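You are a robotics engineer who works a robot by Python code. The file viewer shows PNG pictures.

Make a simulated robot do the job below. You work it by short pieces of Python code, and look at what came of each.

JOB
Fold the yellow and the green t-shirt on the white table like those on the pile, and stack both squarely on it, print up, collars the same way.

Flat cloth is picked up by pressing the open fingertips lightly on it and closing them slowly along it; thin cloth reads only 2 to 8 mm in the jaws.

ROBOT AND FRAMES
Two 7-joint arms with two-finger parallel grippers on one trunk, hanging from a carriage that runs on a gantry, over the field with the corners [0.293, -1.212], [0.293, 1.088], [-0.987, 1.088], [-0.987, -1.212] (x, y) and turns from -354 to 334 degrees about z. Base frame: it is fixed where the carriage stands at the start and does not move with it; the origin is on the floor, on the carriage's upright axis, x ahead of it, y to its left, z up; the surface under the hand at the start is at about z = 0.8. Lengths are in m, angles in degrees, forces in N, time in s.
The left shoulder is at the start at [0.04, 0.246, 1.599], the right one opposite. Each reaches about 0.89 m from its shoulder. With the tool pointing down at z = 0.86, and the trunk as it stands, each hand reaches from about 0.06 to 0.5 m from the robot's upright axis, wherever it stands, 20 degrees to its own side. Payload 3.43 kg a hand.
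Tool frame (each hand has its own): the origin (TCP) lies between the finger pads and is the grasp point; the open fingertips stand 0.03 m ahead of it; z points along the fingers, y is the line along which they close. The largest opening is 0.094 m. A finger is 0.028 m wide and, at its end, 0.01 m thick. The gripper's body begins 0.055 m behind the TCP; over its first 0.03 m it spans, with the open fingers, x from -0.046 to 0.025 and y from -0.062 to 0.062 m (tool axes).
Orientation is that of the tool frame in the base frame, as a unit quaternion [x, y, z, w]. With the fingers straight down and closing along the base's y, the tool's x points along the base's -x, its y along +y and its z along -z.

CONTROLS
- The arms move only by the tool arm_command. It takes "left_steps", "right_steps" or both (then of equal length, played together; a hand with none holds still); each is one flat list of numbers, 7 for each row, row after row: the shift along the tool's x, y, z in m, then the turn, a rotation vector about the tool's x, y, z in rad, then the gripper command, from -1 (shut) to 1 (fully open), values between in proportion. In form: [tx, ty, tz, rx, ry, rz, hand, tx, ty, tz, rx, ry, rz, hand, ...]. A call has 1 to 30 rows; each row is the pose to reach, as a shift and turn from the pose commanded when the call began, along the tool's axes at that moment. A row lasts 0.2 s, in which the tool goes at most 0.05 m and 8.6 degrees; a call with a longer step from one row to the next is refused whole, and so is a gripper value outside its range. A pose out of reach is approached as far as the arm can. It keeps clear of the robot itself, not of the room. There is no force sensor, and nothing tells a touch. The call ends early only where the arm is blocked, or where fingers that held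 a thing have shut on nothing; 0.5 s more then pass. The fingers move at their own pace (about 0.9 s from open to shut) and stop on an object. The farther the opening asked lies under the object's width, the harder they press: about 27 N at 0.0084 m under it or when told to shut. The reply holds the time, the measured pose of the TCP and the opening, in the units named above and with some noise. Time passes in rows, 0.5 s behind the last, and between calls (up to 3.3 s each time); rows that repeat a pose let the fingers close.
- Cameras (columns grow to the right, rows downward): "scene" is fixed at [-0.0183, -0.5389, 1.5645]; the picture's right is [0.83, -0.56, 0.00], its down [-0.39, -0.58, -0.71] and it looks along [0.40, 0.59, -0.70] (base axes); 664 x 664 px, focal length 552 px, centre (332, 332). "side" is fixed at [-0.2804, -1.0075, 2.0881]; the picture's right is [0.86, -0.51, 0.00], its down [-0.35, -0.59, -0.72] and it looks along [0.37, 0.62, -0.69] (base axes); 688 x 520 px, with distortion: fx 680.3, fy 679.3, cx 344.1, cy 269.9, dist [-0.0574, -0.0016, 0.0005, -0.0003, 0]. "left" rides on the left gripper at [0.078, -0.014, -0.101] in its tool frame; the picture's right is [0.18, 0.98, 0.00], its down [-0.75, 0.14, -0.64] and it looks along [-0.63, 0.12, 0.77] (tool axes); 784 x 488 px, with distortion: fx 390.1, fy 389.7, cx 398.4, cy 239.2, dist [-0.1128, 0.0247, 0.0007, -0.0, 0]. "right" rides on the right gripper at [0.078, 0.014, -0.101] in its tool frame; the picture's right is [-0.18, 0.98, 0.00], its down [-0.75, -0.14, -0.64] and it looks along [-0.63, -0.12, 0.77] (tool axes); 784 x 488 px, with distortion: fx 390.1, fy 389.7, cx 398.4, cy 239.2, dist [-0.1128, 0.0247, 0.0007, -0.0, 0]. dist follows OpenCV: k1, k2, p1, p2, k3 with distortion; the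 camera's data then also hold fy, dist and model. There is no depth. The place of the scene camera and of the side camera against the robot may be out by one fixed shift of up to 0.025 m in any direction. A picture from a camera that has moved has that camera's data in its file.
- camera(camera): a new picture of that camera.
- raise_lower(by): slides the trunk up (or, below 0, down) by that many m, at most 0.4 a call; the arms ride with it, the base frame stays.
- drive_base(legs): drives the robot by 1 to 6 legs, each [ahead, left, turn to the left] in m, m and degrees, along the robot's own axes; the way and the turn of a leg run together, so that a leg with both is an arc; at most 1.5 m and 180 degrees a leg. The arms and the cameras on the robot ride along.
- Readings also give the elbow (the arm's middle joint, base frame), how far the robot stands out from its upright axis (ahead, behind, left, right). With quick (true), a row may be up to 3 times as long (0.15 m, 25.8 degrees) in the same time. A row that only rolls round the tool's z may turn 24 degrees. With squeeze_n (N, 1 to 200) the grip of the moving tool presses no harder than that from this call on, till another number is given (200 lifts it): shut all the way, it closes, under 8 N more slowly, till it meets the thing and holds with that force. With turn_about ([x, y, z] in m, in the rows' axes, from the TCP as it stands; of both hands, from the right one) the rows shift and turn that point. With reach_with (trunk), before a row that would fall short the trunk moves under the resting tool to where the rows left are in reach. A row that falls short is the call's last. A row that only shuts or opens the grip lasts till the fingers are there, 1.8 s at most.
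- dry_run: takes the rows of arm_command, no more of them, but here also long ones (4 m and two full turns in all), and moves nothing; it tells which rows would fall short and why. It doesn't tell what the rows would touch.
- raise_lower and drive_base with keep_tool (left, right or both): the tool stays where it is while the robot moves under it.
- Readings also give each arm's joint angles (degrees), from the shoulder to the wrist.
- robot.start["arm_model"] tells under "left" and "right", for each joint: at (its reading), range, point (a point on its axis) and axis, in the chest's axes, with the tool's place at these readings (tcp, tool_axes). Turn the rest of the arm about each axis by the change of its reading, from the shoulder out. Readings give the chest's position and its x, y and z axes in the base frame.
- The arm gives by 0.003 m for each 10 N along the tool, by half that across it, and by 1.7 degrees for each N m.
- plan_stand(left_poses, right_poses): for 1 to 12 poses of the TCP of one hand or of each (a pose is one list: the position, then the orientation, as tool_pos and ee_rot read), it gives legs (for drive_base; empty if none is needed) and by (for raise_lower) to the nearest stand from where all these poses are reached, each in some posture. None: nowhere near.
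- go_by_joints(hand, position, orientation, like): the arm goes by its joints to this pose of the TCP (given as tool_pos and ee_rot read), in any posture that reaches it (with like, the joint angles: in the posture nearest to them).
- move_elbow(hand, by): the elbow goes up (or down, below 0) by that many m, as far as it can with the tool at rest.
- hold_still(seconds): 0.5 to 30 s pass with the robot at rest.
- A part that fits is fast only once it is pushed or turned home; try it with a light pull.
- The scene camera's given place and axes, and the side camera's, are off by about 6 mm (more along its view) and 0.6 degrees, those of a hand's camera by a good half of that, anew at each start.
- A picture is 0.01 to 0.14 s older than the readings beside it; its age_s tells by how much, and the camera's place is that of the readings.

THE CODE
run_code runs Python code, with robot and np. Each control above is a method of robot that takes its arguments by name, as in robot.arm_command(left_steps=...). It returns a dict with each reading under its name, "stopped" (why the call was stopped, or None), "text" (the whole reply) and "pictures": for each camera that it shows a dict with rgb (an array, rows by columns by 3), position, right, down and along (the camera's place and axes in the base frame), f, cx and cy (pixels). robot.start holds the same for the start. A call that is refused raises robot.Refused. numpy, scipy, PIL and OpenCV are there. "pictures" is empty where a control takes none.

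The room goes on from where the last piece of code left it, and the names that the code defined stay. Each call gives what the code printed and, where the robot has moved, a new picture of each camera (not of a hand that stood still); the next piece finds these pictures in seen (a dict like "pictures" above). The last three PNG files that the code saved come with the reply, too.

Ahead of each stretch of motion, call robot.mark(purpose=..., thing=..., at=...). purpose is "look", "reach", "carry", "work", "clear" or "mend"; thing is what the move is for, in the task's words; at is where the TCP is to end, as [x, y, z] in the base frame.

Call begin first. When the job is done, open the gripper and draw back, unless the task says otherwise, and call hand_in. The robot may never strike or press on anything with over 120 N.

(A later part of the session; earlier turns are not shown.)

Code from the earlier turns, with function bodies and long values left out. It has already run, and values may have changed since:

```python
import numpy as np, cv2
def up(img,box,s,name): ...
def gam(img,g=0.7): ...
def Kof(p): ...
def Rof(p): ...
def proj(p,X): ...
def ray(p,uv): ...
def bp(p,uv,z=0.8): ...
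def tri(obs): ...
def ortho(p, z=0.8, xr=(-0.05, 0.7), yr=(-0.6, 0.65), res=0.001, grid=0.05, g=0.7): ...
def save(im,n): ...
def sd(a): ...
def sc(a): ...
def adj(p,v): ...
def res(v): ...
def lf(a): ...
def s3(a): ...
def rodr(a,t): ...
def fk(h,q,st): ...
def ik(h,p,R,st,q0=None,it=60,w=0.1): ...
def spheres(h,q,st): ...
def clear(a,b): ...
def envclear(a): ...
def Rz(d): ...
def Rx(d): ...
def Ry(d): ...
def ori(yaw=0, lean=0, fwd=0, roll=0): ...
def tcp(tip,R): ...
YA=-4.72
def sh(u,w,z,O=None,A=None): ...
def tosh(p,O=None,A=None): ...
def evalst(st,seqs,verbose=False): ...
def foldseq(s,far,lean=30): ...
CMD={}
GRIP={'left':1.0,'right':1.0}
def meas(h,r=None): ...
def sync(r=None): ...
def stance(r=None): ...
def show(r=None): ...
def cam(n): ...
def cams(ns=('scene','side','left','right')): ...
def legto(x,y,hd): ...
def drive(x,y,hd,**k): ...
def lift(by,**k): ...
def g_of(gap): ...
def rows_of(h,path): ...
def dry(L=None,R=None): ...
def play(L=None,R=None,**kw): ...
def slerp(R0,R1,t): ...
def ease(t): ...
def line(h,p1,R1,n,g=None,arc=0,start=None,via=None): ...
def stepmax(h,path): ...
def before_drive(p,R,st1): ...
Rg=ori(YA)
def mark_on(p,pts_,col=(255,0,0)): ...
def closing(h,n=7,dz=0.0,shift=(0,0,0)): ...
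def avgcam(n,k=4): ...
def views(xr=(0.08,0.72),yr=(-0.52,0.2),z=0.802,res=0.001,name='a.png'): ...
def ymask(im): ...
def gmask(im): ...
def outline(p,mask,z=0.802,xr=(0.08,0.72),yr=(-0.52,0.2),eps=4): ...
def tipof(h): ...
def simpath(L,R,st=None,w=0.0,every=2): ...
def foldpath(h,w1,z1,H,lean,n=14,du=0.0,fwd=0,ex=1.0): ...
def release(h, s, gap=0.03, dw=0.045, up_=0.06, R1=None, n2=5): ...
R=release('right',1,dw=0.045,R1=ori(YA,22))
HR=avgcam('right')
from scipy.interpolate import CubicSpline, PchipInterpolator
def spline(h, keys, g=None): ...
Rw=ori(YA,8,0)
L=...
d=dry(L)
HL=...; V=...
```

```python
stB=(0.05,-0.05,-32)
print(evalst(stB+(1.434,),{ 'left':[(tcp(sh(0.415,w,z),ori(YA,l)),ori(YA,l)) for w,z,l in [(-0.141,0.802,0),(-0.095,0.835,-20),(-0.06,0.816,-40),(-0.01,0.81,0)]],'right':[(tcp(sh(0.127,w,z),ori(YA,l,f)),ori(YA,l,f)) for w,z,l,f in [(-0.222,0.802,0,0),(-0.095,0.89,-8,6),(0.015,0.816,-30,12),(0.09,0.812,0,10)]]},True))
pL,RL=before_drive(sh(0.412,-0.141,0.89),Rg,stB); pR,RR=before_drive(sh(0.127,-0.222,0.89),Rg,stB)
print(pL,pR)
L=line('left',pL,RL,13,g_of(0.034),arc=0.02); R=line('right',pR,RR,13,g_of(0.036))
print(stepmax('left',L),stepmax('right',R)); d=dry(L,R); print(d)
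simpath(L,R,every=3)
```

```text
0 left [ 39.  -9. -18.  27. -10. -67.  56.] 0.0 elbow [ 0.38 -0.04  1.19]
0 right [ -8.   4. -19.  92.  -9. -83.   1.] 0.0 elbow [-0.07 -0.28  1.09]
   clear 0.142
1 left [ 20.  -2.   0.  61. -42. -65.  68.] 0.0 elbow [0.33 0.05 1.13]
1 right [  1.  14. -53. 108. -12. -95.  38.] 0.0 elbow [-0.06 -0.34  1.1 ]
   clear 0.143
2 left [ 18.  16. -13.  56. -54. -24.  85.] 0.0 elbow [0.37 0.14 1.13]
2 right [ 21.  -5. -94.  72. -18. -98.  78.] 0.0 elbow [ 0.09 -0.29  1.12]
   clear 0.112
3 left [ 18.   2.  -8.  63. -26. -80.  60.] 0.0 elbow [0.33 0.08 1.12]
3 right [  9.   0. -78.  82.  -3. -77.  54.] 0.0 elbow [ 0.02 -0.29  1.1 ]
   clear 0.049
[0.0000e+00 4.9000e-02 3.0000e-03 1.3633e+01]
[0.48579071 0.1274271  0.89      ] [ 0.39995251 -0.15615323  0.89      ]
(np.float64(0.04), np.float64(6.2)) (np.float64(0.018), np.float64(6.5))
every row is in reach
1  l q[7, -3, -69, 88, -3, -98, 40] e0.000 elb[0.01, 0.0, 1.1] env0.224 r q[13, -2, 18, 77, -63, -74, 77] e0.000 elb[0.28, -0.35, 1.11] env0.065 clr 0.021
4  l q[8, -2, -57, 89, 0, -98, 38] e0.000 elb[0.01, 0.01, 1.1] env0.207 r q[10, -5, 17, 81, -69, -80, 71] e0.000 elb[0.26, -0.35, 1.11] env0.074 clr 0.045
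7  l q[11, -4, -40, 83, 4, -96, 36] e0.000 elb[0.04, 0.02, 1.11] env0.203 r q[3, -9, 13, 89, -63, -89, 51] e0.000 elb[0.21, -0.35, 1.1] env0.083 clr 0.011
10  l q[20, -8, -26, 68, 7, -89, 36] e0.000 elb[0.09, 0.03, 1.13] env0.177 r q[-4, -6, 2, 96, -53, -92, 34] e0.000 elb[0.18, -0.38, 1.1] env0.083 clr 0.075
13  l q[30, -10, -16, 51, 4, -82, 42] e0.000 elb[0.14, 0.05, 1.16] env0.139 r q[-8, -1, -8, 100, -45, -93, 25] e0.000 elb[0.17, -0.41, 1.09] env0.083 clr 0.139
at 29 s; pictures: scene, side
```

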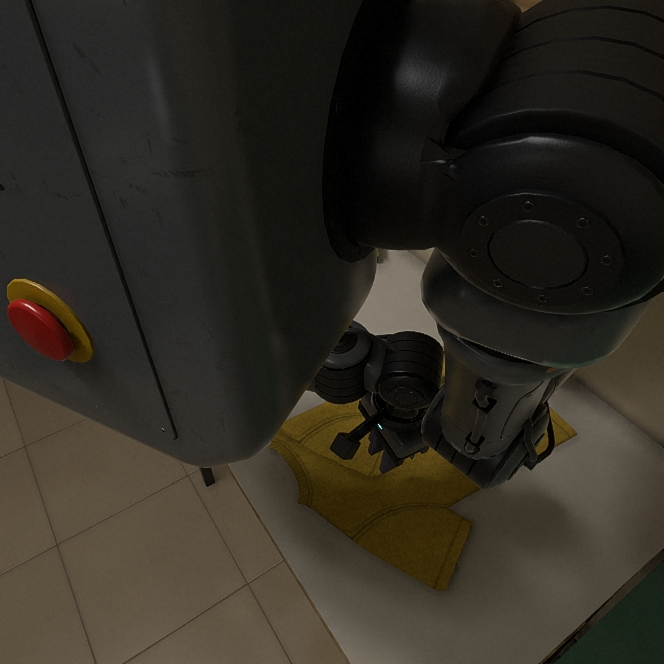

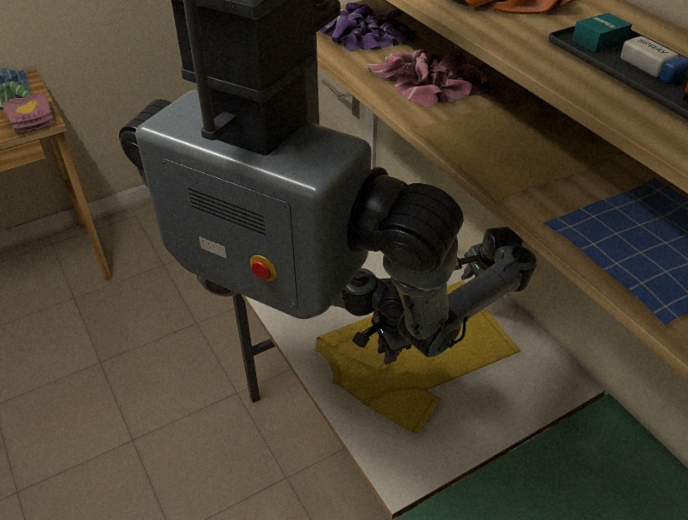

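```python
seq={ 'left':[(tcp(sh(0.412,w,z),ori(YA,l)),ori(YA,l)) for w,z,l in [(-0.141,0.802,0),(-0.095,0.835,-20),(-0.06,0.816,-40),(-0.01,0.81,-10)]],'right':[(tcp(sh(0.127,w,z),ori(YA,l,f)),ori(YA,l,f)) for w,z,l,f in [(-0.222,0.802,0,0),(-0.095,0.89,-8,6),(0.015,0.816,-30,12),(0.09,0.812,0,10)]]}
for st in [(0.03,-0.075,-30),(0.03,-0.065,-30),(0.02,-0.08,-32),(0.035,-0.07,-28)]:
    print(st,evalst(st+(1.434,),seq), np.degrees(ik('left',*seq['left'][0],st+(1.434,))[0]).round())
```

```text
(0.03, -0.075, -30) [ 0.     0.036  0.021 13.234] [ 39.  -9. -17.  27. -10. -66.  53.]
(0.03, -0.065, -30) [0.0000e+00 4.2000e-02 1.1000e-02 1.1763e+01] [ 43. -11. -15.  19.  -5. -63.  49.]
(0.02, -0.08, -32) [ 0.     0.03   0.029 10.317] [ 37.  -6. -15.  31. -12. -68.  54.]
(0.035, -0.07, -28) [0.000e+00 4.100e-02 8.000e-03 9.825e+00] [ 44. -13. -16.  16.  -4. -62.  47.]
at 29 s; pictures: none, as the robot has not moved
```

```python
stB=(0.02,-0.075,-32)
pL,RL=before_drive(sh(0.41,-0.141,0.89),Rg,stB); pR,RR=before_drive(sh(0.127,-0.222,0.89),Rg,stB)
L=line('left',pL,RL,13,g_of(0.034),arc=0.02,via=(0.30,0.0,0.9)); R=line('right',pR,RR,13,g_of(0.036))
print(pL,pR,stepmax('left',L),stepmax('right',R)); d=dry(L,R); print(d)
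if d.startswith('every'):
    robot.mark(purpose='reach',thing="yellow t-shirt's right sleeve and hem corner",at=list(sh(0.127,-0.222,0.831)))
    if play(L,R):
        show(); V4=cams()
        r=drive(*stB); show(); print(r['text'].split('\n')[-1])
        V5=cams(); save(gam(V4['left']['rgb']),'b.png')
        save(np.hstack([ortho(V5['right'],0.802,(0.2,0.5),(-0.45,-0.15),0.0005),ortho(V5['left'],0.802,(0.45,0.75),(-0.4,-0.1),0.0005)]),'a.png')
```

```text
[0.47671148 0.16396753 0.89      ] [ 0.39195395 -0.1179299   0.89      ] (np.float64(0.042), np.float64(6.2)) (np.float64(0.019), np.float64(6.5))
every row is in reach
  >> ["left joints allow a turn about the tool's z of: [350.0, -100.0]", "right joints allow a turn about the tool's z of: [240.0, -230.0]"]
t 31.9 stopped None stance [ 3.0000e-02 -2.1800e-01  3.0014e+01  1.4340e+00]
  left tcp [0.4771 0.1641 0.8902] err mm [0.4 0.1 0.2] z [-0.  0. -1.] gap 0.0336 q [30.6, -8.5, -12.5, 50.2, 7.2, -81.9, 35.2] elb [0.14, 0.064, 1.162]
  right tcp [ 0.3918 -0.1181  0.8897] err mm [-0.2 -0.2 -0.3] z [ 0.  0. -1.] gap 0.036 q [-0.1, -4.2, -8.9, 91.0, -71.7, -94.6, 53.2] elb [0.199, -0.371, 1.097]
t 35.2 stopped None stance [ 2.0000e-02 -7.4000e-02 -3.1776e+01  1.4340e+00]
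  left tcp [ 0.5679 -0.2871  0.8899] err mm [0. 0. 0.] z [ 0.    0.01 -1.  ] gap 0.0336 q [30.4, -8.4, -12.6, 50.5, 7.2, -82.0, 35.2] elb [0.32, -0.037, 1.162]
  right tcp [ 0.2794 -0.3458  0.8896] err mm [0. 0. 0.] z [ 0. -0. -1.] gap 0.036 q [-0.1, -4.3, -8.8, 91.0, -71.7, -94.6, 53.1] elb [-0.034, -0.295, 1.097]
chest axes: [[0.8501, -0.5266, -0.0002], [0.5266, 0.8501, 0.0], [0.0001, -0.0001, 1.0]]
at 35 s; pictures: scene, right, left, side, b.png, a.png
```

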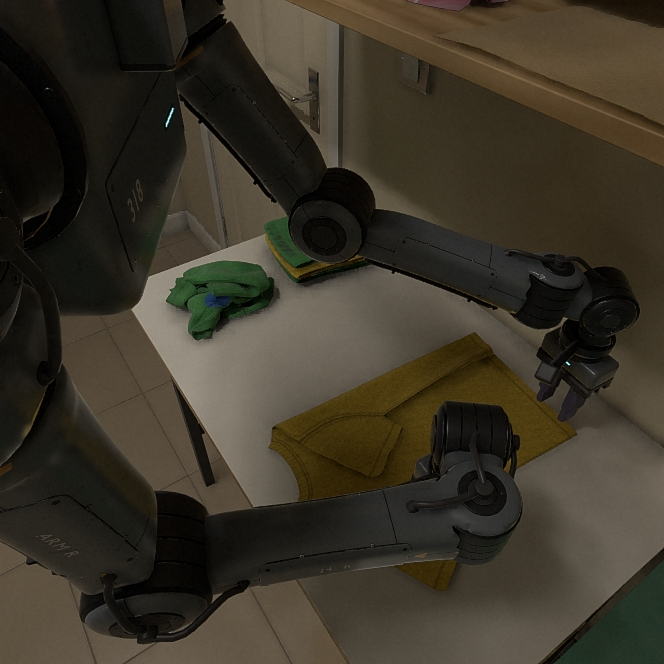

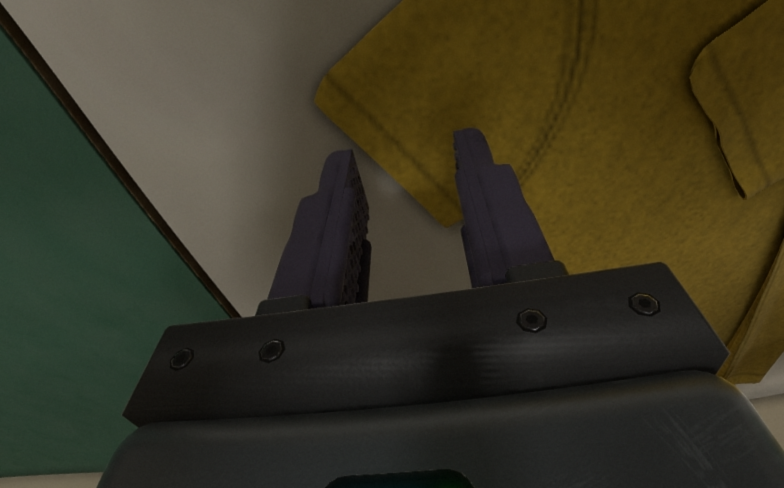

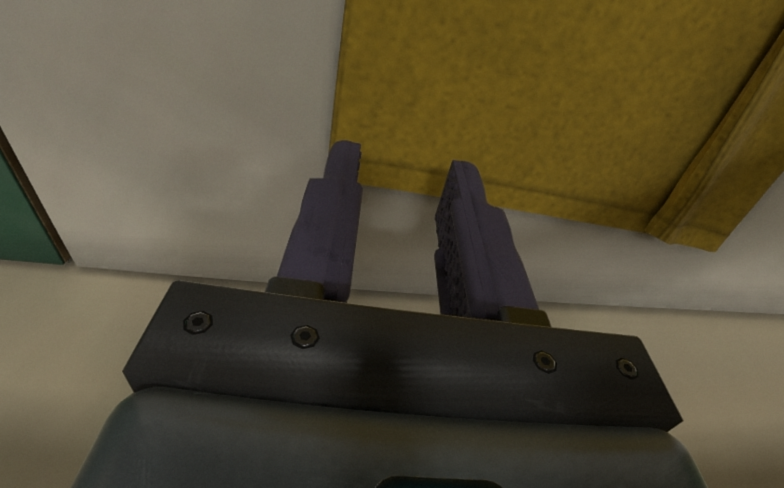

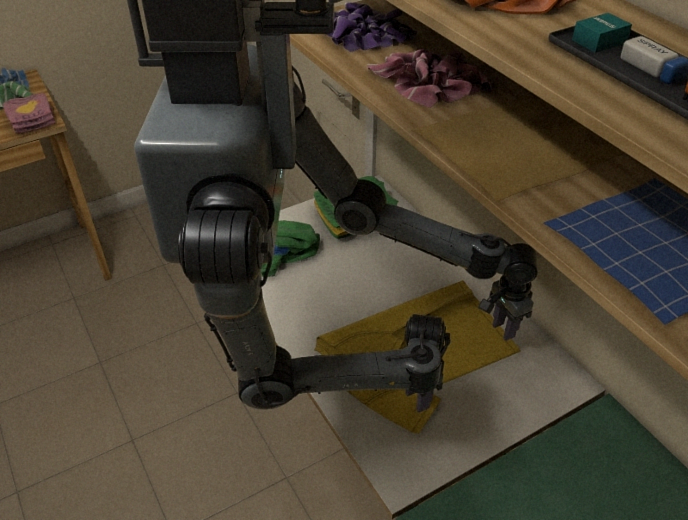

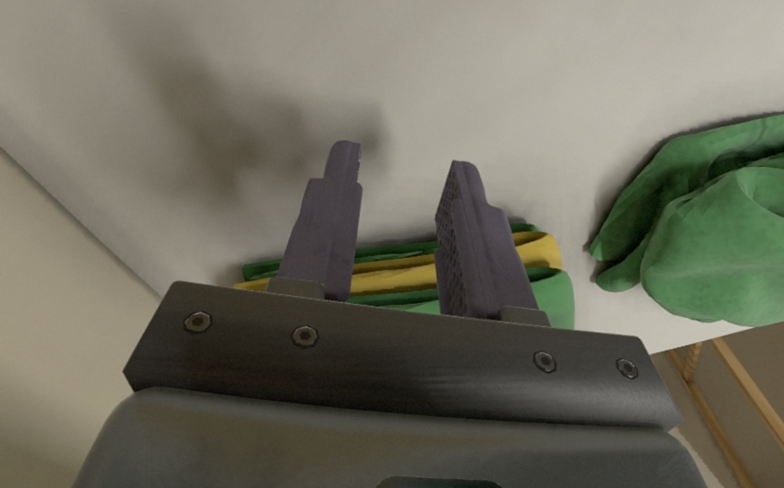

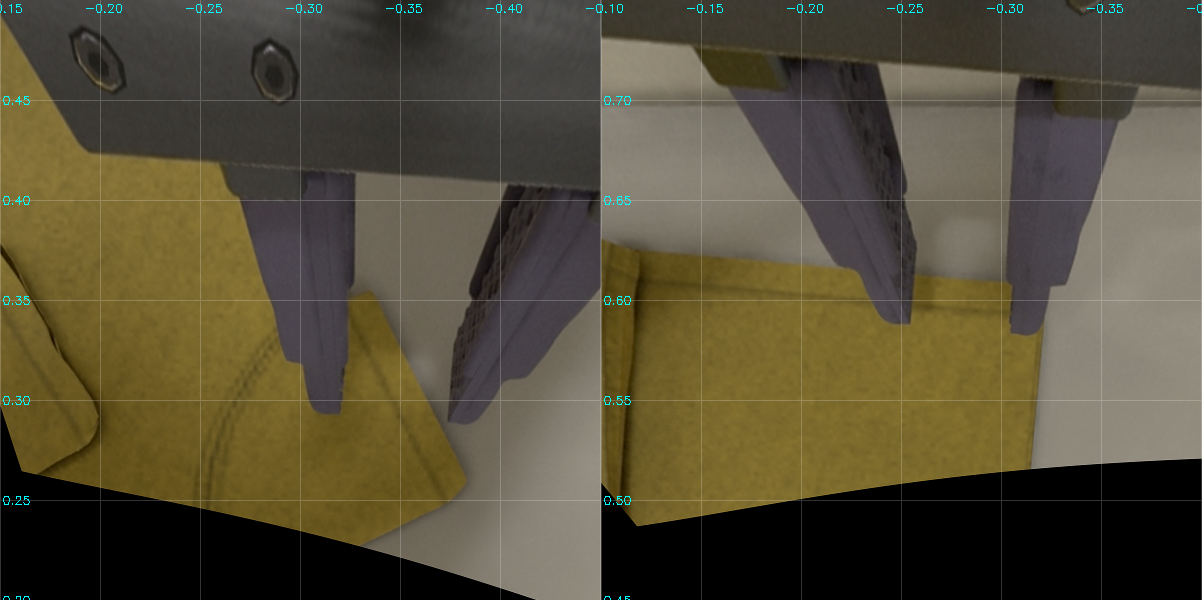

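```python
class Virt:
    def __enter__(s): s.c=dict(CMD); s.g=dict(GRIP); s.P={'left':[],'right':[]}; return s
    def add(s,L=None,R=None):
        n=max(len(L or []),len(R or []))
        for h,pa in (('left',L),('right',R)):
            pa=pa or [CMD[h]+(GRIP[h],)]
            pa=pa+[pa[-1]]*(n-len(pa)); s.P[h]+=pa; CMD[h]=pa[-1][:2]; GRIP[h]=pa[-1][2]
    def __exit__(s,*a): CMD.update(s.c); GRIP.update(s.g)
def thin(pa,n=30):
    idx=np.unique(np.linspace(0,len(pa)-1,min(n,len(pa))).round().astype(int)); return [pa[i] for i in idx]
def Wv(): return Rz(YA)[:,1]
def wipe_off(h,s,zw,w_end,Rend,gap=0.04):
    # open, stand the hand up, and stroke the pinched edge out flat
    t=tipof(h); u,w=tosh(t)[0]; R=CMD[h][1]; g=g_of(gap)
    Rm=slerp(R,Rend,0.75)
    return spline(h,[(1,sh(u,w,t[2]+0.002),R,g),(3,sh(u,w,t[2]+0.008),slerp(R,Rend,0.5),g),(3,sh(u,w,zw+0.001),Rend,g),(6,sh(u,w_end,zw),Rend,g),(3,sh(u,w_end-s*0.012,zw+0.06),Rend,g)])
with Virt() as v:
    v.add(line('left',sh(0.41,-0.144,0.8308),Rg,5),line('right',sh(0.127,-0.222,0.8308),Rg,5))
    v.add(closing('left',shift=Wv()*0.014),closing('right',shift=Wv()*0.015))
    v.add(foldpath('left',-0.056,0.816,0.028,-40,ex=0.9),foldpath('right',0.015,0.820,0.085,-28,fwd=12,ex=2))
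    v.add(wipe_off('left',-1,0.8095,-0.0,ori(YA,-6)),wipe_off('right',-1,0.8125,0.095,ori(YA,0,6)))
print(dry(thin(v.P['left']),thin(v.P['right'])))
simpath(v.P['left'],v.P['right'],every=4)
```

```text
right hand would fall short: row 18, 19, 20, 21, 27, 28, 29, 30 (row 18: the arm would meet the other arm; short by 0.013 m and 2.0 degrees; no clear posture reaches the last pose from here; it does with the tool turned by [10.0, -11.0, 1.0] degrees about the base axes; with reach_with the robot looks for a place from which the rows are in reach)
1  l q[31, -8, -12, 48, 5, -80, 37] e0.000 elb[0.32, -0.04, 1.16] env0.044 r q[-1, -1, -13, 92, -59, -92, 45] e0.000 elb[-0.05, -0.31, 1.1] env0.246 clr 0.137
5  l q[39, -9, -13, 26, -3, -66, 45] e0.000 elb[0.35, -0.06, 1.2] env0.025 r q[2, 7, -24, 84, -46, -80, 42] e0.000 elb[-0.06, -0.35, 1.1] env0.295 clr 0.136
9  l q[38, -7, -15, 30, -10, -67, 52] e0.000 elb[0.35, -0.05, 1.19] env0.028 r q[2, 7, -25, 84, -45, -80, 43] e0.000 elb[-0.06, -0.35, 1.1] env0.295 clr 0.136
13  l q[37, -5, -16, 31, -15, -68, 57] e0.000 elb[0.36, -0.04, 1.18] env0.028 r q[2, 7, -26, 84, -45, -81, 44] e0.000 elb[-0.06, -0.35, 1.1] env0.294 clr 0.136
17  l q[30, -1, -11, 46, -28, -68, 64] e0.000 elb[0.34, -0.0, 1.16] env0.038 r q[-2, 3, -24, 94, -46, -88, 43] e0.000 elb[-0.07, -0.32, 1.09] env0.254 clr 0.139
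21  l q[22, 2, 3, 58, -48, -62, 71] e0.000 elb[0.32, 0.04, 1.13] env0.049 r q[2, 6, -48, 102, -33, -96, 53] e0.000 elb[-0.06, -0.33, 1.1] env0.209 clr 0.136
25  l q[19, 6, 9, 56, -58, -47, 70] e0.000 elb[0.32, 0.08, 1.13] env0.050 r q[18, -2, -80, 83, -20, -98, 73] e0.000 elb[0.04, -0.33, 1.11] env0.257 clr 0.048
29  l q[19, 9, 8, 51, -60, -37, 69] e0.000 elb[0.33, 0.09, 1.13] env0.045 r q[21, -11, -92, 66, -13, -96, 77] e0.000 elb[0.07, -0.29, 1.13] env0.287 clr 0.057
33  l q[22, 9, -5, 57, -53, -58, 80] e0.000 elb[0.34, 0.07, 1.14] env0.041 r q[14, -1, -75, 80, -18, -86, 67] e0.000 elb[0.02, -0.32, 1.11] env0.279 clr 0.080
37  l q[25, 8, -12, 53, -48, -66, 81] e0.000 elb[0.35, 0.06, 1.14] env0.036 r q[10, -1, -67, 79, -23, -79, 62] e0.000 elb[0.0, -0.31, 1.1] env0.285 clr 0.094
41  l q[21, 11, -7, 59, -52, -67, 81] e0.000 elb[0.34, 0.09, 1.13] env0.041 r q[11, -9, -74, 71, -18, -78, 65] e0.000 elb[0.03, -0.27, 1.11] env0.282 clr 0.059
44  l q[19, 4, 10, 70, -67, -83, 84] e0.000 elb[0.32, 0.07, 1.13] env0.051 r q[9, -10, -70, 80, -20, -88, 64] e0.000 elb[0.02, -0.26, 1.11] env0.225 clr -0.012
at 35 s; pictures: scene, side
```

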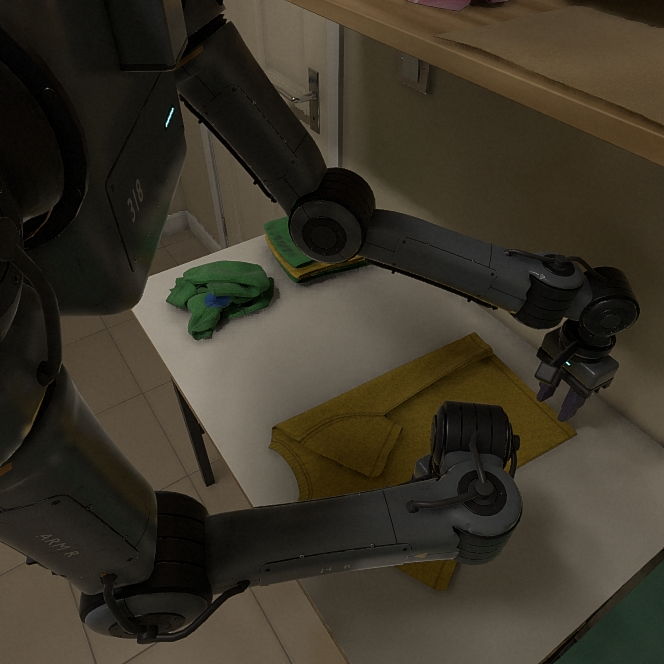

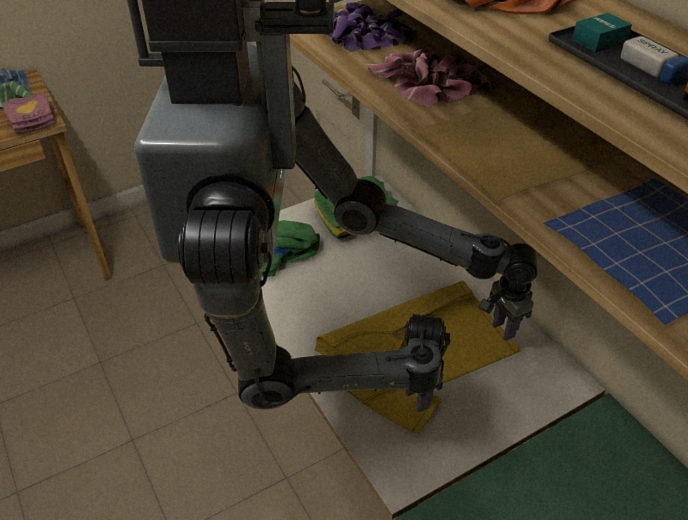

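```python
for ln,fw,wl in [(-20,15,12),(-15,15,14),(-22,20,14),(-10,12,16)]:
    with Virt() as v:
        v.add(line('left',sh(0.41,-0.144,0.8308),Rg,5),line('right',sh(0.127,-0.222,0.8308),Rg,5))
        v.add(closing('left',shift=Wv()*0.014),closing('right',shift=Wv()*0.015))
        v.add(foldpath('left',-0.056,0.816,0.028,-40,ex=0.9),foldpath('right',0.015,0.821,0.085,ln,fwd=fw,ex=2))
        v.add(wipe_off('left',-1,0.8095,-0.0,ori(YA,-6)),wipe_off('right',-1,0.818,0.09,ori(YA,wl,8)))
    print(ln,fw,wl,dry(thin(v.P['left']),thin(v.P['right'])))
```

```text
-20 15 12 right hand would fall short: row 18 (row 18: the arm would meet the other arm; short by 0.018 m and 2.0 degrees; the last pose is in reach with the trunk moved by 0.05 m; with reach_with the robot looks for a place from which the rows are in reach)
-15 15 14 every row is in reach
-22 20 14 every row is in reach
-10 12 16 every row is in reach
at 35 s; pictures: scene, side
```

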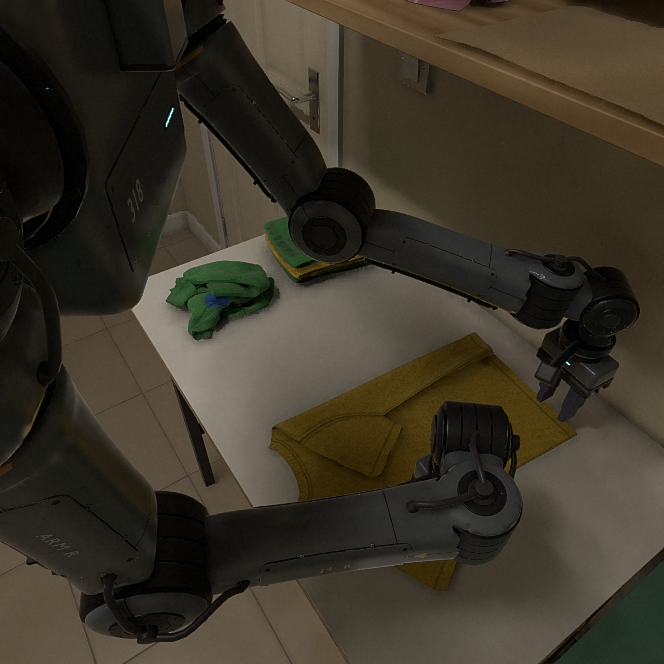

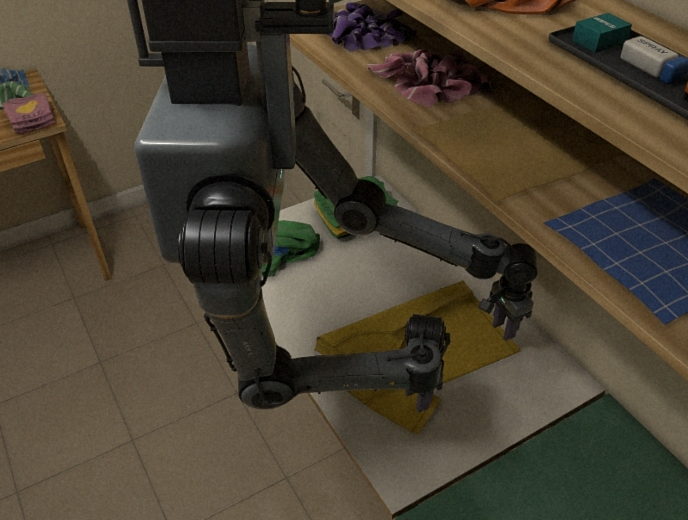

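```python
with Virt() as v:
    v.add(line('left',sh(0.41,-0.144,0.8308),Rg,6),line('right',sh(0.127,-0.222,0.8308),Rg,6))
    v.add([CMD['left']+(GRIP['left'],)],None)
    v.add(closing('left',shift=Wv()*0.014),closing('right',shift=Wv()*0.015))
play(v.P['left'],v.P['right']); show(); V=views()
for n in V: print(n,tosh(outline(V[n],ymask)).round(3).tolist())
```

```text
>> ["left joints allow a turn about the tool's z of: [250.0, -170.0]", "right joints allow a turn about the tool's z of: [230.0, -320.0]"]
t 38.4 stopped None stance [ 2.0000e-02 -7.5000e-02 -3.1789e+01  1.4340e+00]
  left tcp [ 0.5698 -0.2814  0.8328] err mm [ 1.4 -2.1  2. ] z [ 0.   -0.01 -1.  ] gap 0.0042 q [34.9, -9.2, -9.6, 33.6, 4.9, -69.2, 35.2] elb [0.336, -0.05, 1.178]
  right tcp [ 0.2816 -0.3344  0.8326] err mm [ 1.6 -1.7  1.8] z [ 0.   -0.01 -1.  ] gap 0.0038 q [5.1, 8.3, -28.7, 82.9, -54.4, -78.4, 55.1] elb [-0.045, -0.364, 1.101]
scene [[0.461, 0.083], [0.256, 0.086], [0.029, 0.08], [0.008, 0.049], [0.018, 0.027], [0.022, -0.004], [0.018, -0.039], [0.006, -0.062], [0.019, -0.08], [0.036, -0.123], [0.075, -0.124], [0.079, -0.115], [0.094, -0.114], [0.114, -0.124], [0.137, -0.124], [0.16, -0.101], [0.185, -0.099], [0.224, -0.053], [0.254, -0.039], [0.319, -0.084], [0.304, -0.13], [0.306, -0.143], [0.291, -0.165], [0.398, -0.145], [0.408, -0.129], [0.4, -0.121], [0.429, -0.093], [0.422, -0.071], [0.453, -0.052], [0.453, 0.02], [0.461, 0.044]]
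side [[0.453, 0.083], [0.294, 0.087], [0.03, 0.08], [0.01, 0.047], [0.02, 0.014], [0.019, -0.036], [0.099, -0.051], [0.174, -0.057], [0.189, -0.045], [0.201, -0.015], [0.22, 0.002], [0.245, 0.008], [0.289, -0.022], [0.282, -0.052], [0.291, -0.052], [0.277, -0.069], [0.281, -0.082], [0.274, -0.096], [0.248, -0.117], [0.214, -0.173], [0.376, -0.15], [0.4, -0.142], [0.403, -0.112], [0.44, -0.062], [0.447, -0.06], [0.447, -0.049], [0.439, -0.055], [0.436, -0.05], [0.444, -0.046], [0.438, -0.044], [0.411, -0.066], [0.399, -0.042], [0.42, -0.026], [0.442, -0.029], [0.454, -0.015], [0.452, 0.02], [0.458, 0.044]]
at 39 s; pictures: scene, right, left, side, a.png
```

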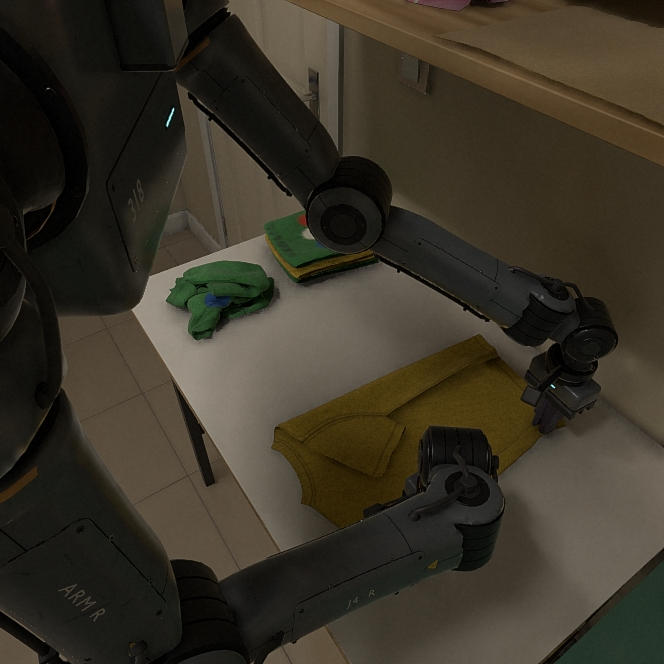

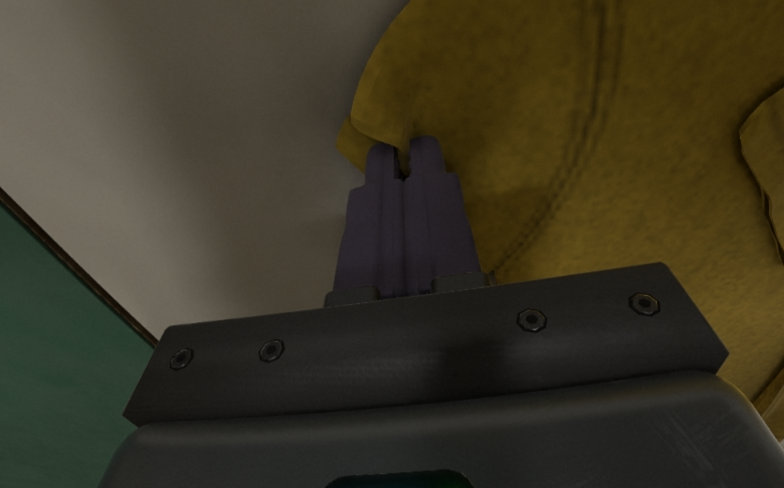

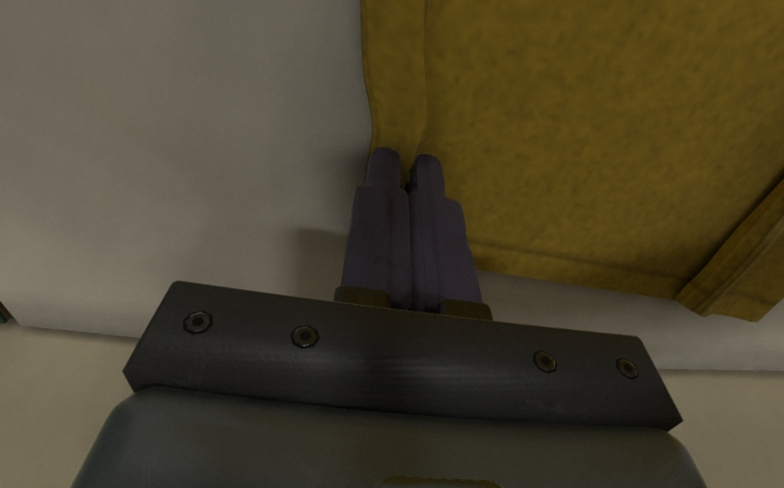

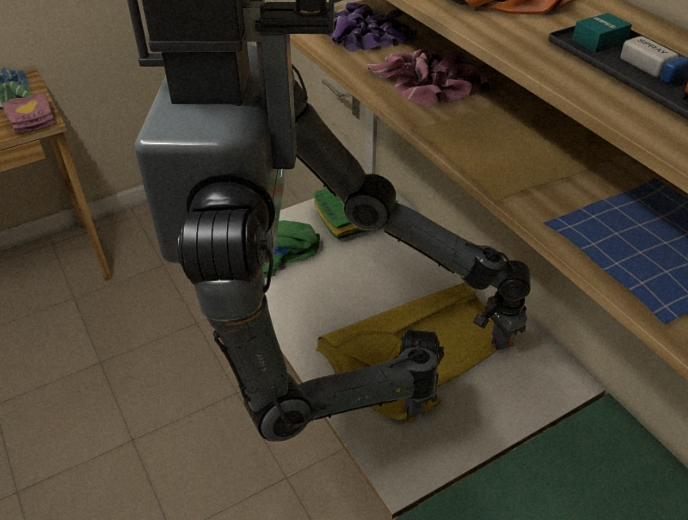

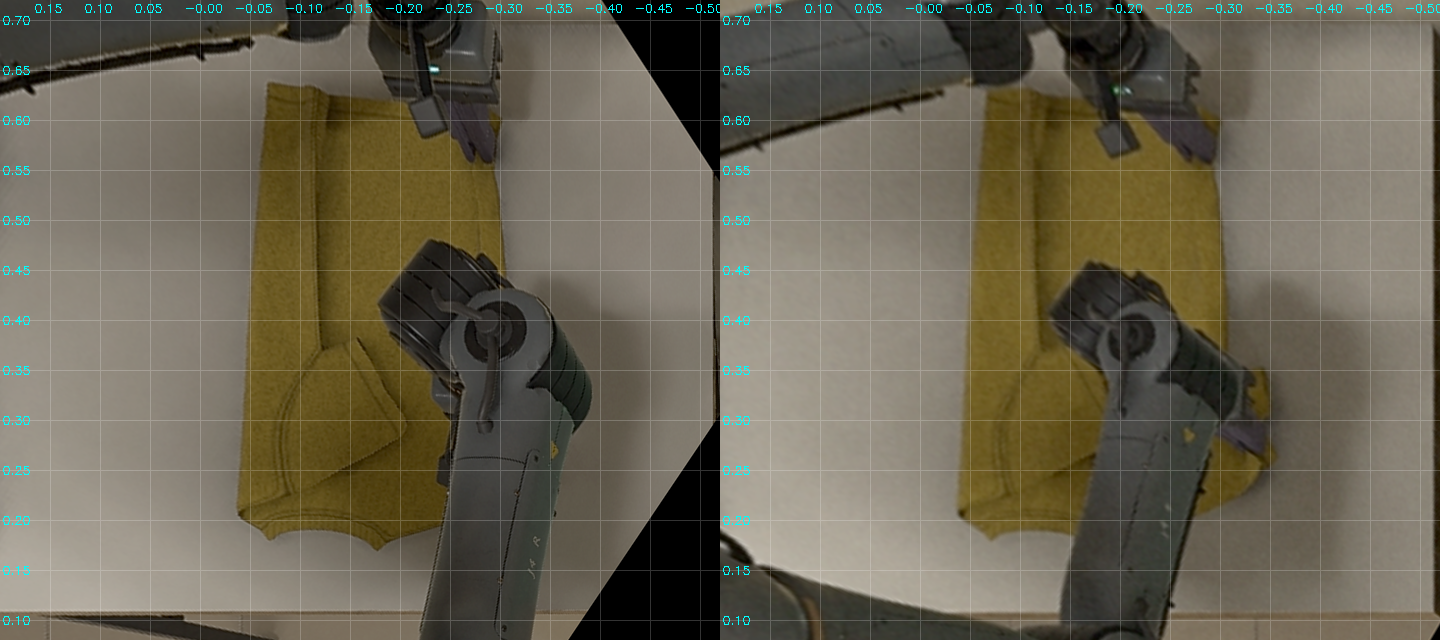

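```python
YO=sh(0.004,-0.005,0)[:2]
L=foldpath('left',-0.058,0.816,0.028,-40,ex=0.9); R=foldpath('right',0.012,0.821,0.085,-17,fwd=16,ex=2)
d=dry(L,R); print(d)
if d.startswith('every'):
    robot.mark(purpose='work',thing="fold the yellow t-shirt's right side",at=list(R[-1][0]))
    play(L,R); show(); V=views()
    for n in V: print(n,tosh(outline(V[n],ymask)).round(3).tolist())
```

```text
every row is in reach
  >> ["left joints allow a turn about the tool's z of: [340.0, -60.0]", "right joints allow a turn about the tool's z of: [160.0, -130.0]"]
t 42.4 stopped None stance [ 2.0000e-02 -7.4000e-02 -3.1797e+01  1.4340e+00]
  left tcp [ 0.5759 -0.194   0.8398] err mm [ 0.4 -0.7  0.8] z [-0.06 -0.64 -0.77] gap 0.0038 q [19.8, -2.9, 31.1, 51.3, -55.0, -55.6, 47.6] elb [0.302, 0.039, 1.124]
  right tcp [ 0.2912 -0.1105  0.8487] err mm [ 0.7 -0.4  0.1] z [ 0.24 -0.31 -0.92] gap 0.0038 q [23.7, -2.6, -89.1, 76.7, -32.7, -86.6, 95.4] elb [0.064, -0.336, 1.126]
scene [[0.437, 0.09], [0.418, 0.094], [0.171, 0.089], [0.167, 0.072], [0.154, 0.079], [0.149, 0.018], [0.117, 0.014], [0.113, 0.056], [0.099, 0.044], [0.095, 0.018], [0.091, 0.021], [0.076, 0.002], [0.084, -0.046], [0.063, -0.085], [0.45, -0.087], [0.455, -0.043], [0.436, -0.056], [0.412, -0.057], [0.402, -0.034], [0.444, 0.048], [0.426, 0.068]]
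side [[0.437, 0.056], [0.419, 0.073], [0.422, 0.089], [0.249, 0.093], [0.172, 0.087], [0.162, 0.091], [0.152, 0.079], [0.147, 0.027], [0.127, 0.015], [0.115, 0.021], [0.117, 0.079], [0.102, 0.062], [0.105, 0.04], [0.1, 0.02], [0.073, -0.005], [0.076, -0.012], [0.063, -0.046], [0.049, -0.063], [0.015, -0.076], [0.026, -0.084], [0.09, -0.09], [0.162, -0.084], [0.445, -0.087], [0.451, -0.048], [0.448, -0.029], [0.434, -0.05], [0.416, -0.055], [0.405, -0.052], [0.401, -0.028], [0.427, 0.044], [0.437, 0.049]]
at 42 s; pictures: scene, right, left, side, a.png
```

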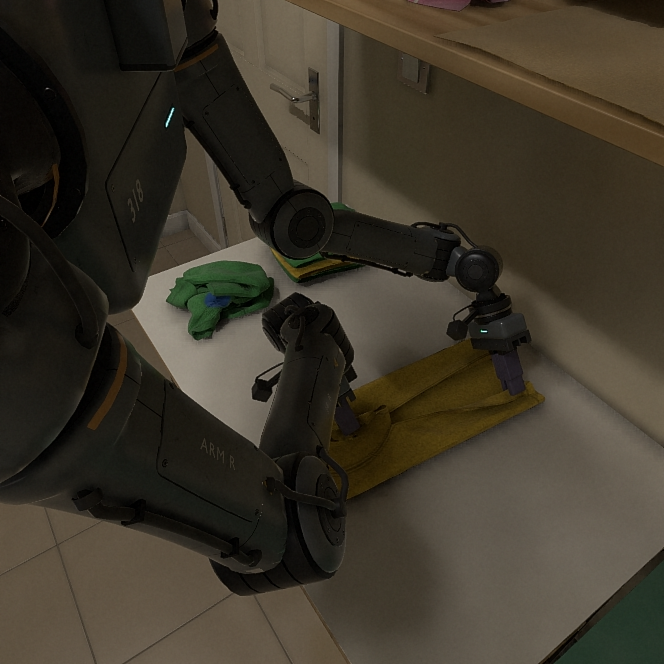

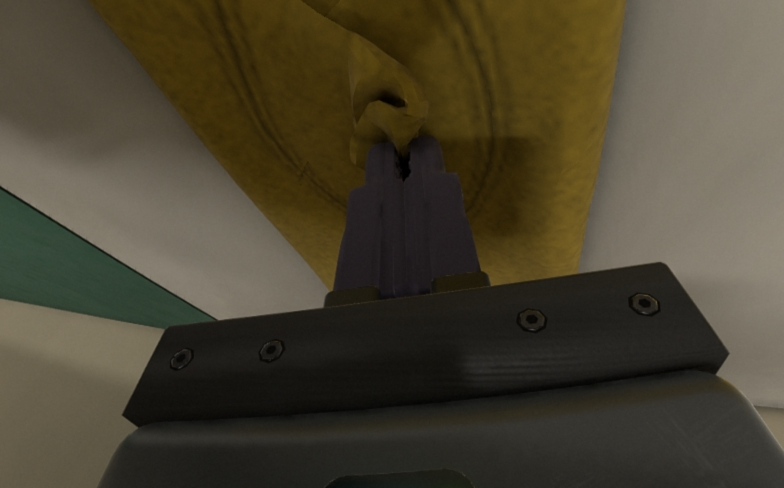

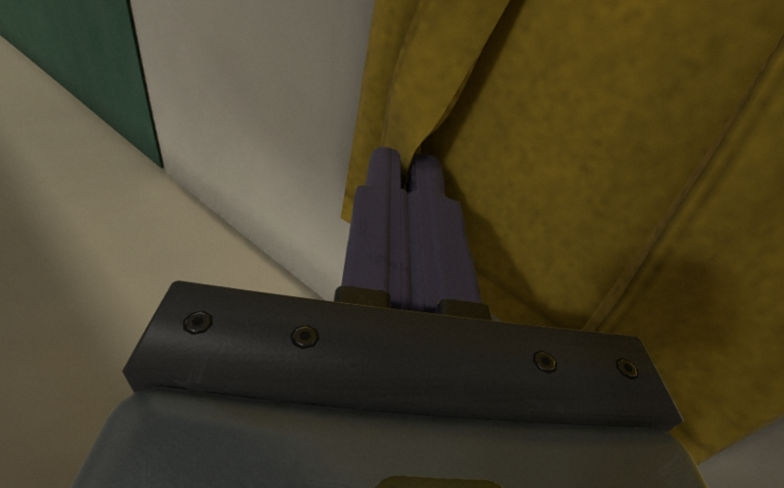

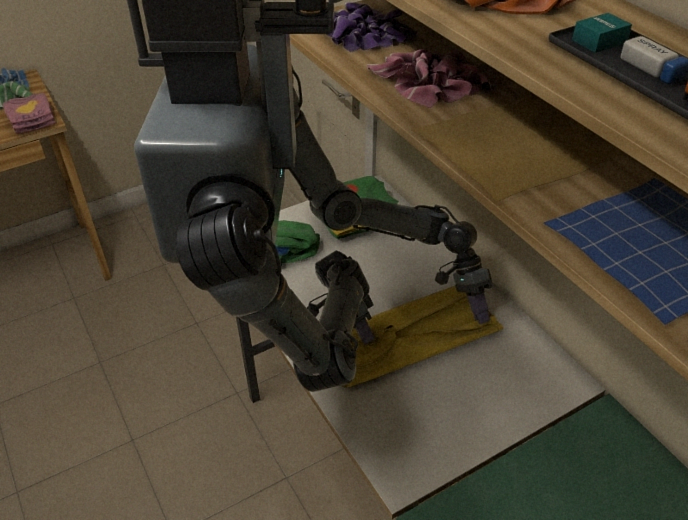

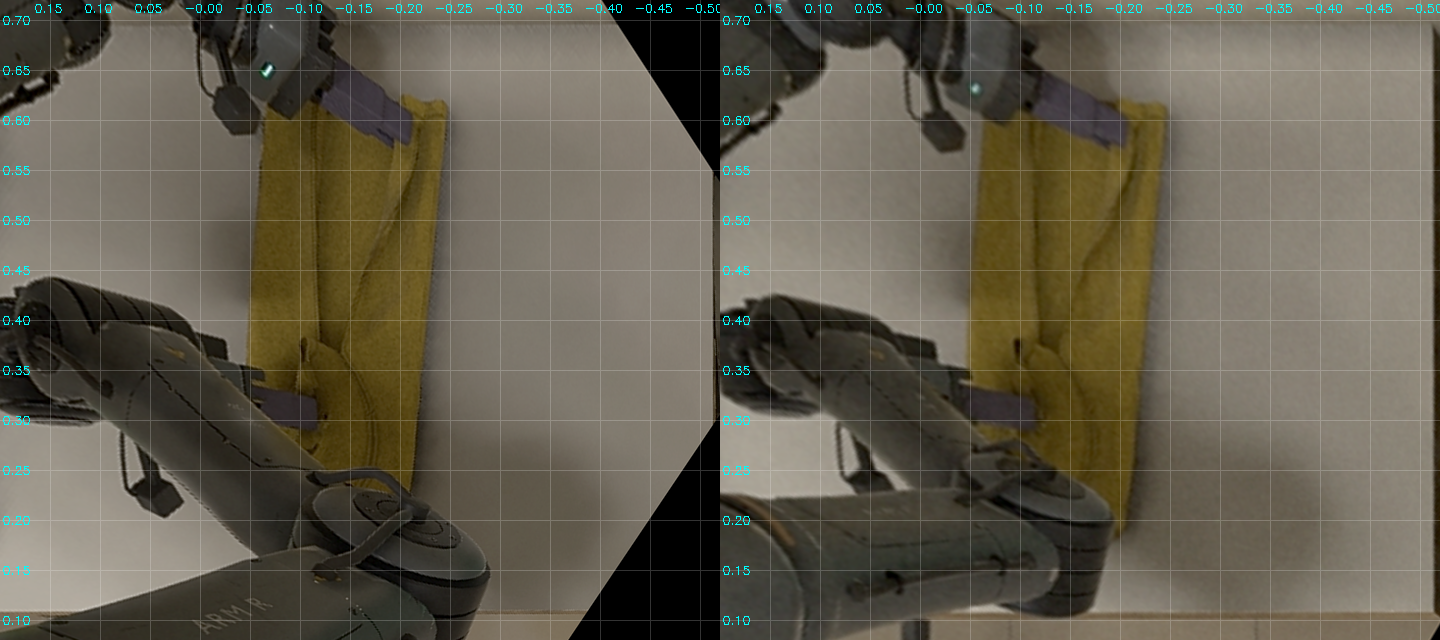

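```python
L=wipe_off('left',-1,0.8098,-0.004,ori(YA,-3)); R=wipe_off('right',-1,0.8195,0.09,ori(YA,13,5))
d=dry(L,R); print(stepmax('left',L),stepmax('right',R),d)
if d.startswith('every') and stepmax('left',L)[1]<8.6:
    robot.mark(purpose='work',thing="let go and smooth the yellow t-shirt's right flap",at=list(R[-1][0]))
    play(L,R); show(); V=views()
    for n in V: print(n,tosh(outline(V[n],ymask)).round(3).tolist())
```

```text
(np.float64(0.028), np.float64(6.2)) (np.float64(0.028), np.float64(5.3)) every row is in reach
  >> ["left joints allow a turn about the tool's z of: [310.0, -140.0]", "right joints allow a turn about the tool's z of: [130.0, -340.0]"]
t 46.1 stopped None stance [ 2.0000e-02 -7.4000e-02 -3.1789e+01  1.4340e+00]
  left tcp [ 0.5791 -0.1446  0.8997] err mm [-0.4  0.6 -0.1] z [-0.   -0.06 -1.  ] gap 0.0399 q [14.9, -0.8, 7.8, 75.9, -34.8, -89.4, 54.5] elb [0.283, 0.052, 1.115]
  right tcp [ 0.3019 -0.036   0.9085] err mm [ 0.   0.3 -0.1] z [ 0.11  0.21 -0.97] gap 0.0399 q [10.2, -7.3, -59.1, 82.1, -59.5, -74.8, 93.0] elb [0.025, -0.285, 1.11]
scene [[0.457, 0.072], [0.444, 0.076], [0.444, 0.089], [0.179, 0.11], [0.014, 0.015], [-0.007, -0.013], [0.009, -0.034], [0.032, -0.044], [0.436, -0.092], [0.444, -0.083], [0.446, 0.026], [0.457, 0.046]]
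side [[0.458, 0.073], [0.452, 0.085], [0.439, 0.081], [0.43, 0.09], [0.132, 0.114], [0.045, 0.067], [0.04, 0.058], [0.034, 0.067], [0.031, 0.047], [0.022, 0.039], [0.025, 0.035], [0.004, 0.017], [0.013, 0.013], [-0.003, -0.017], [0.012, -0.037], [0.054, -0.05], [0.434, -0.091], [0.441, -0.074], [0.448, 0.021], [0.434, 0.038]]
at 46 s; pictures: scene, right, left, side, a.png
```

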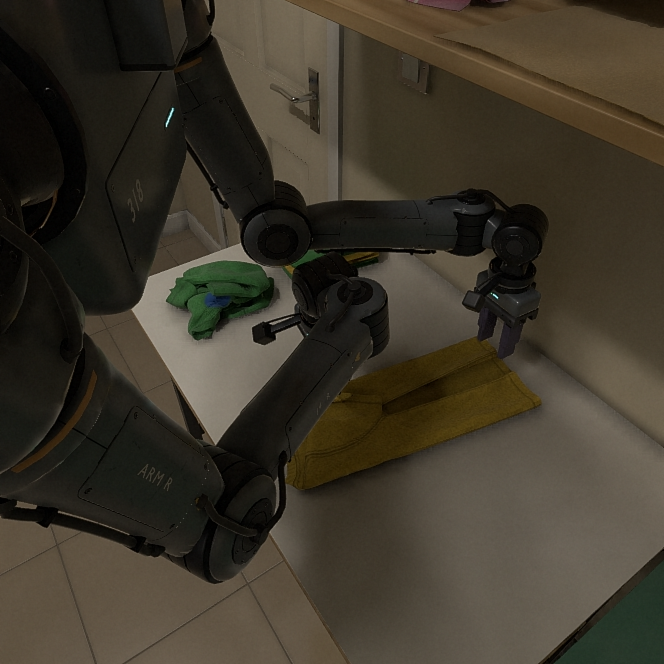

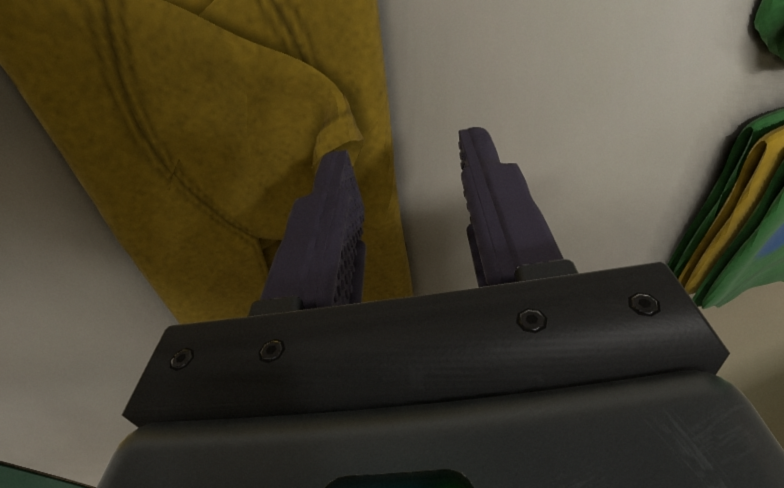

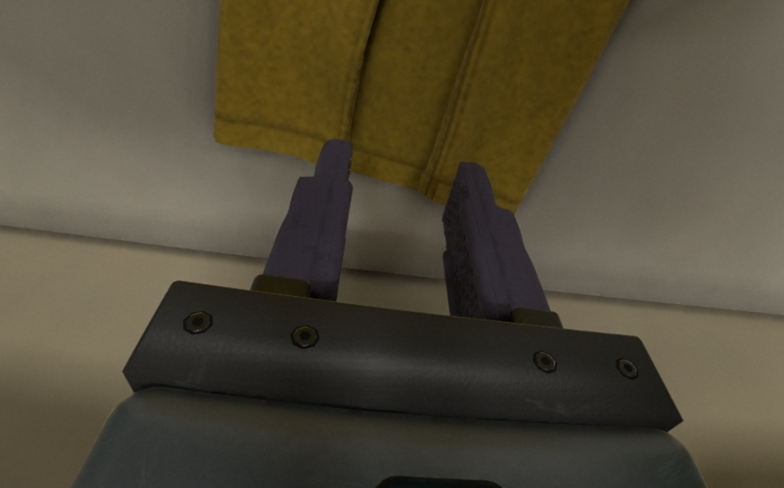

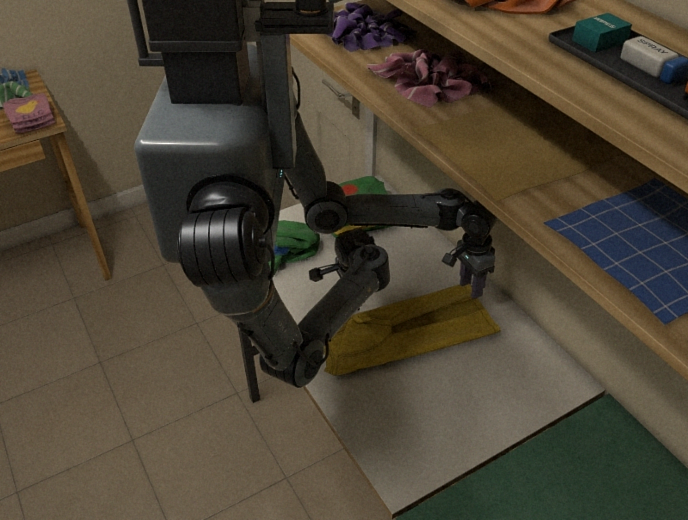

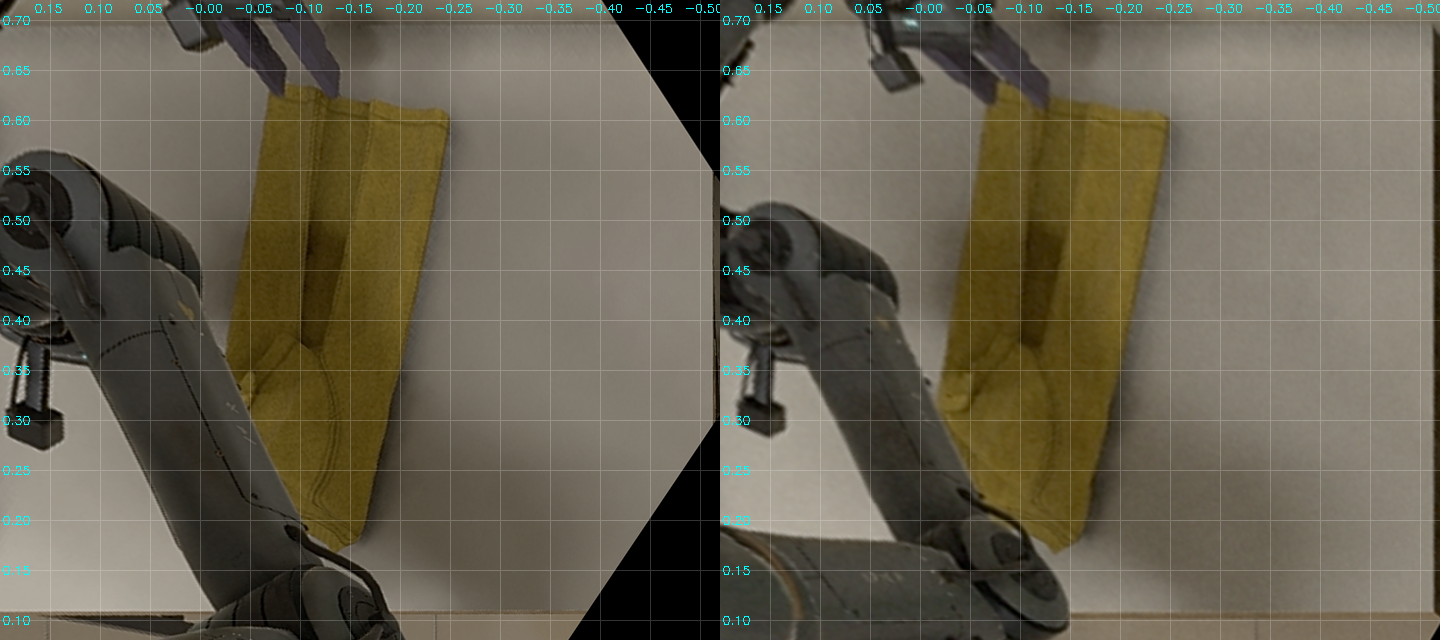

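```python
HR=avgcam('right'); HL=avgcam('left')
up(gam(HR['rgb'],0.5),(640,80,784,330),4,'a.png')
up(gam(V4['left']['rgb'],0.5),(210,190,600,340),3.5,'b.png')
up(gam(V5['scene']['rgb'],0.5),(240,190,400,300),7,'c.png')
```

```text
at 46 s; pictures: a.png, b.png, c.png
```

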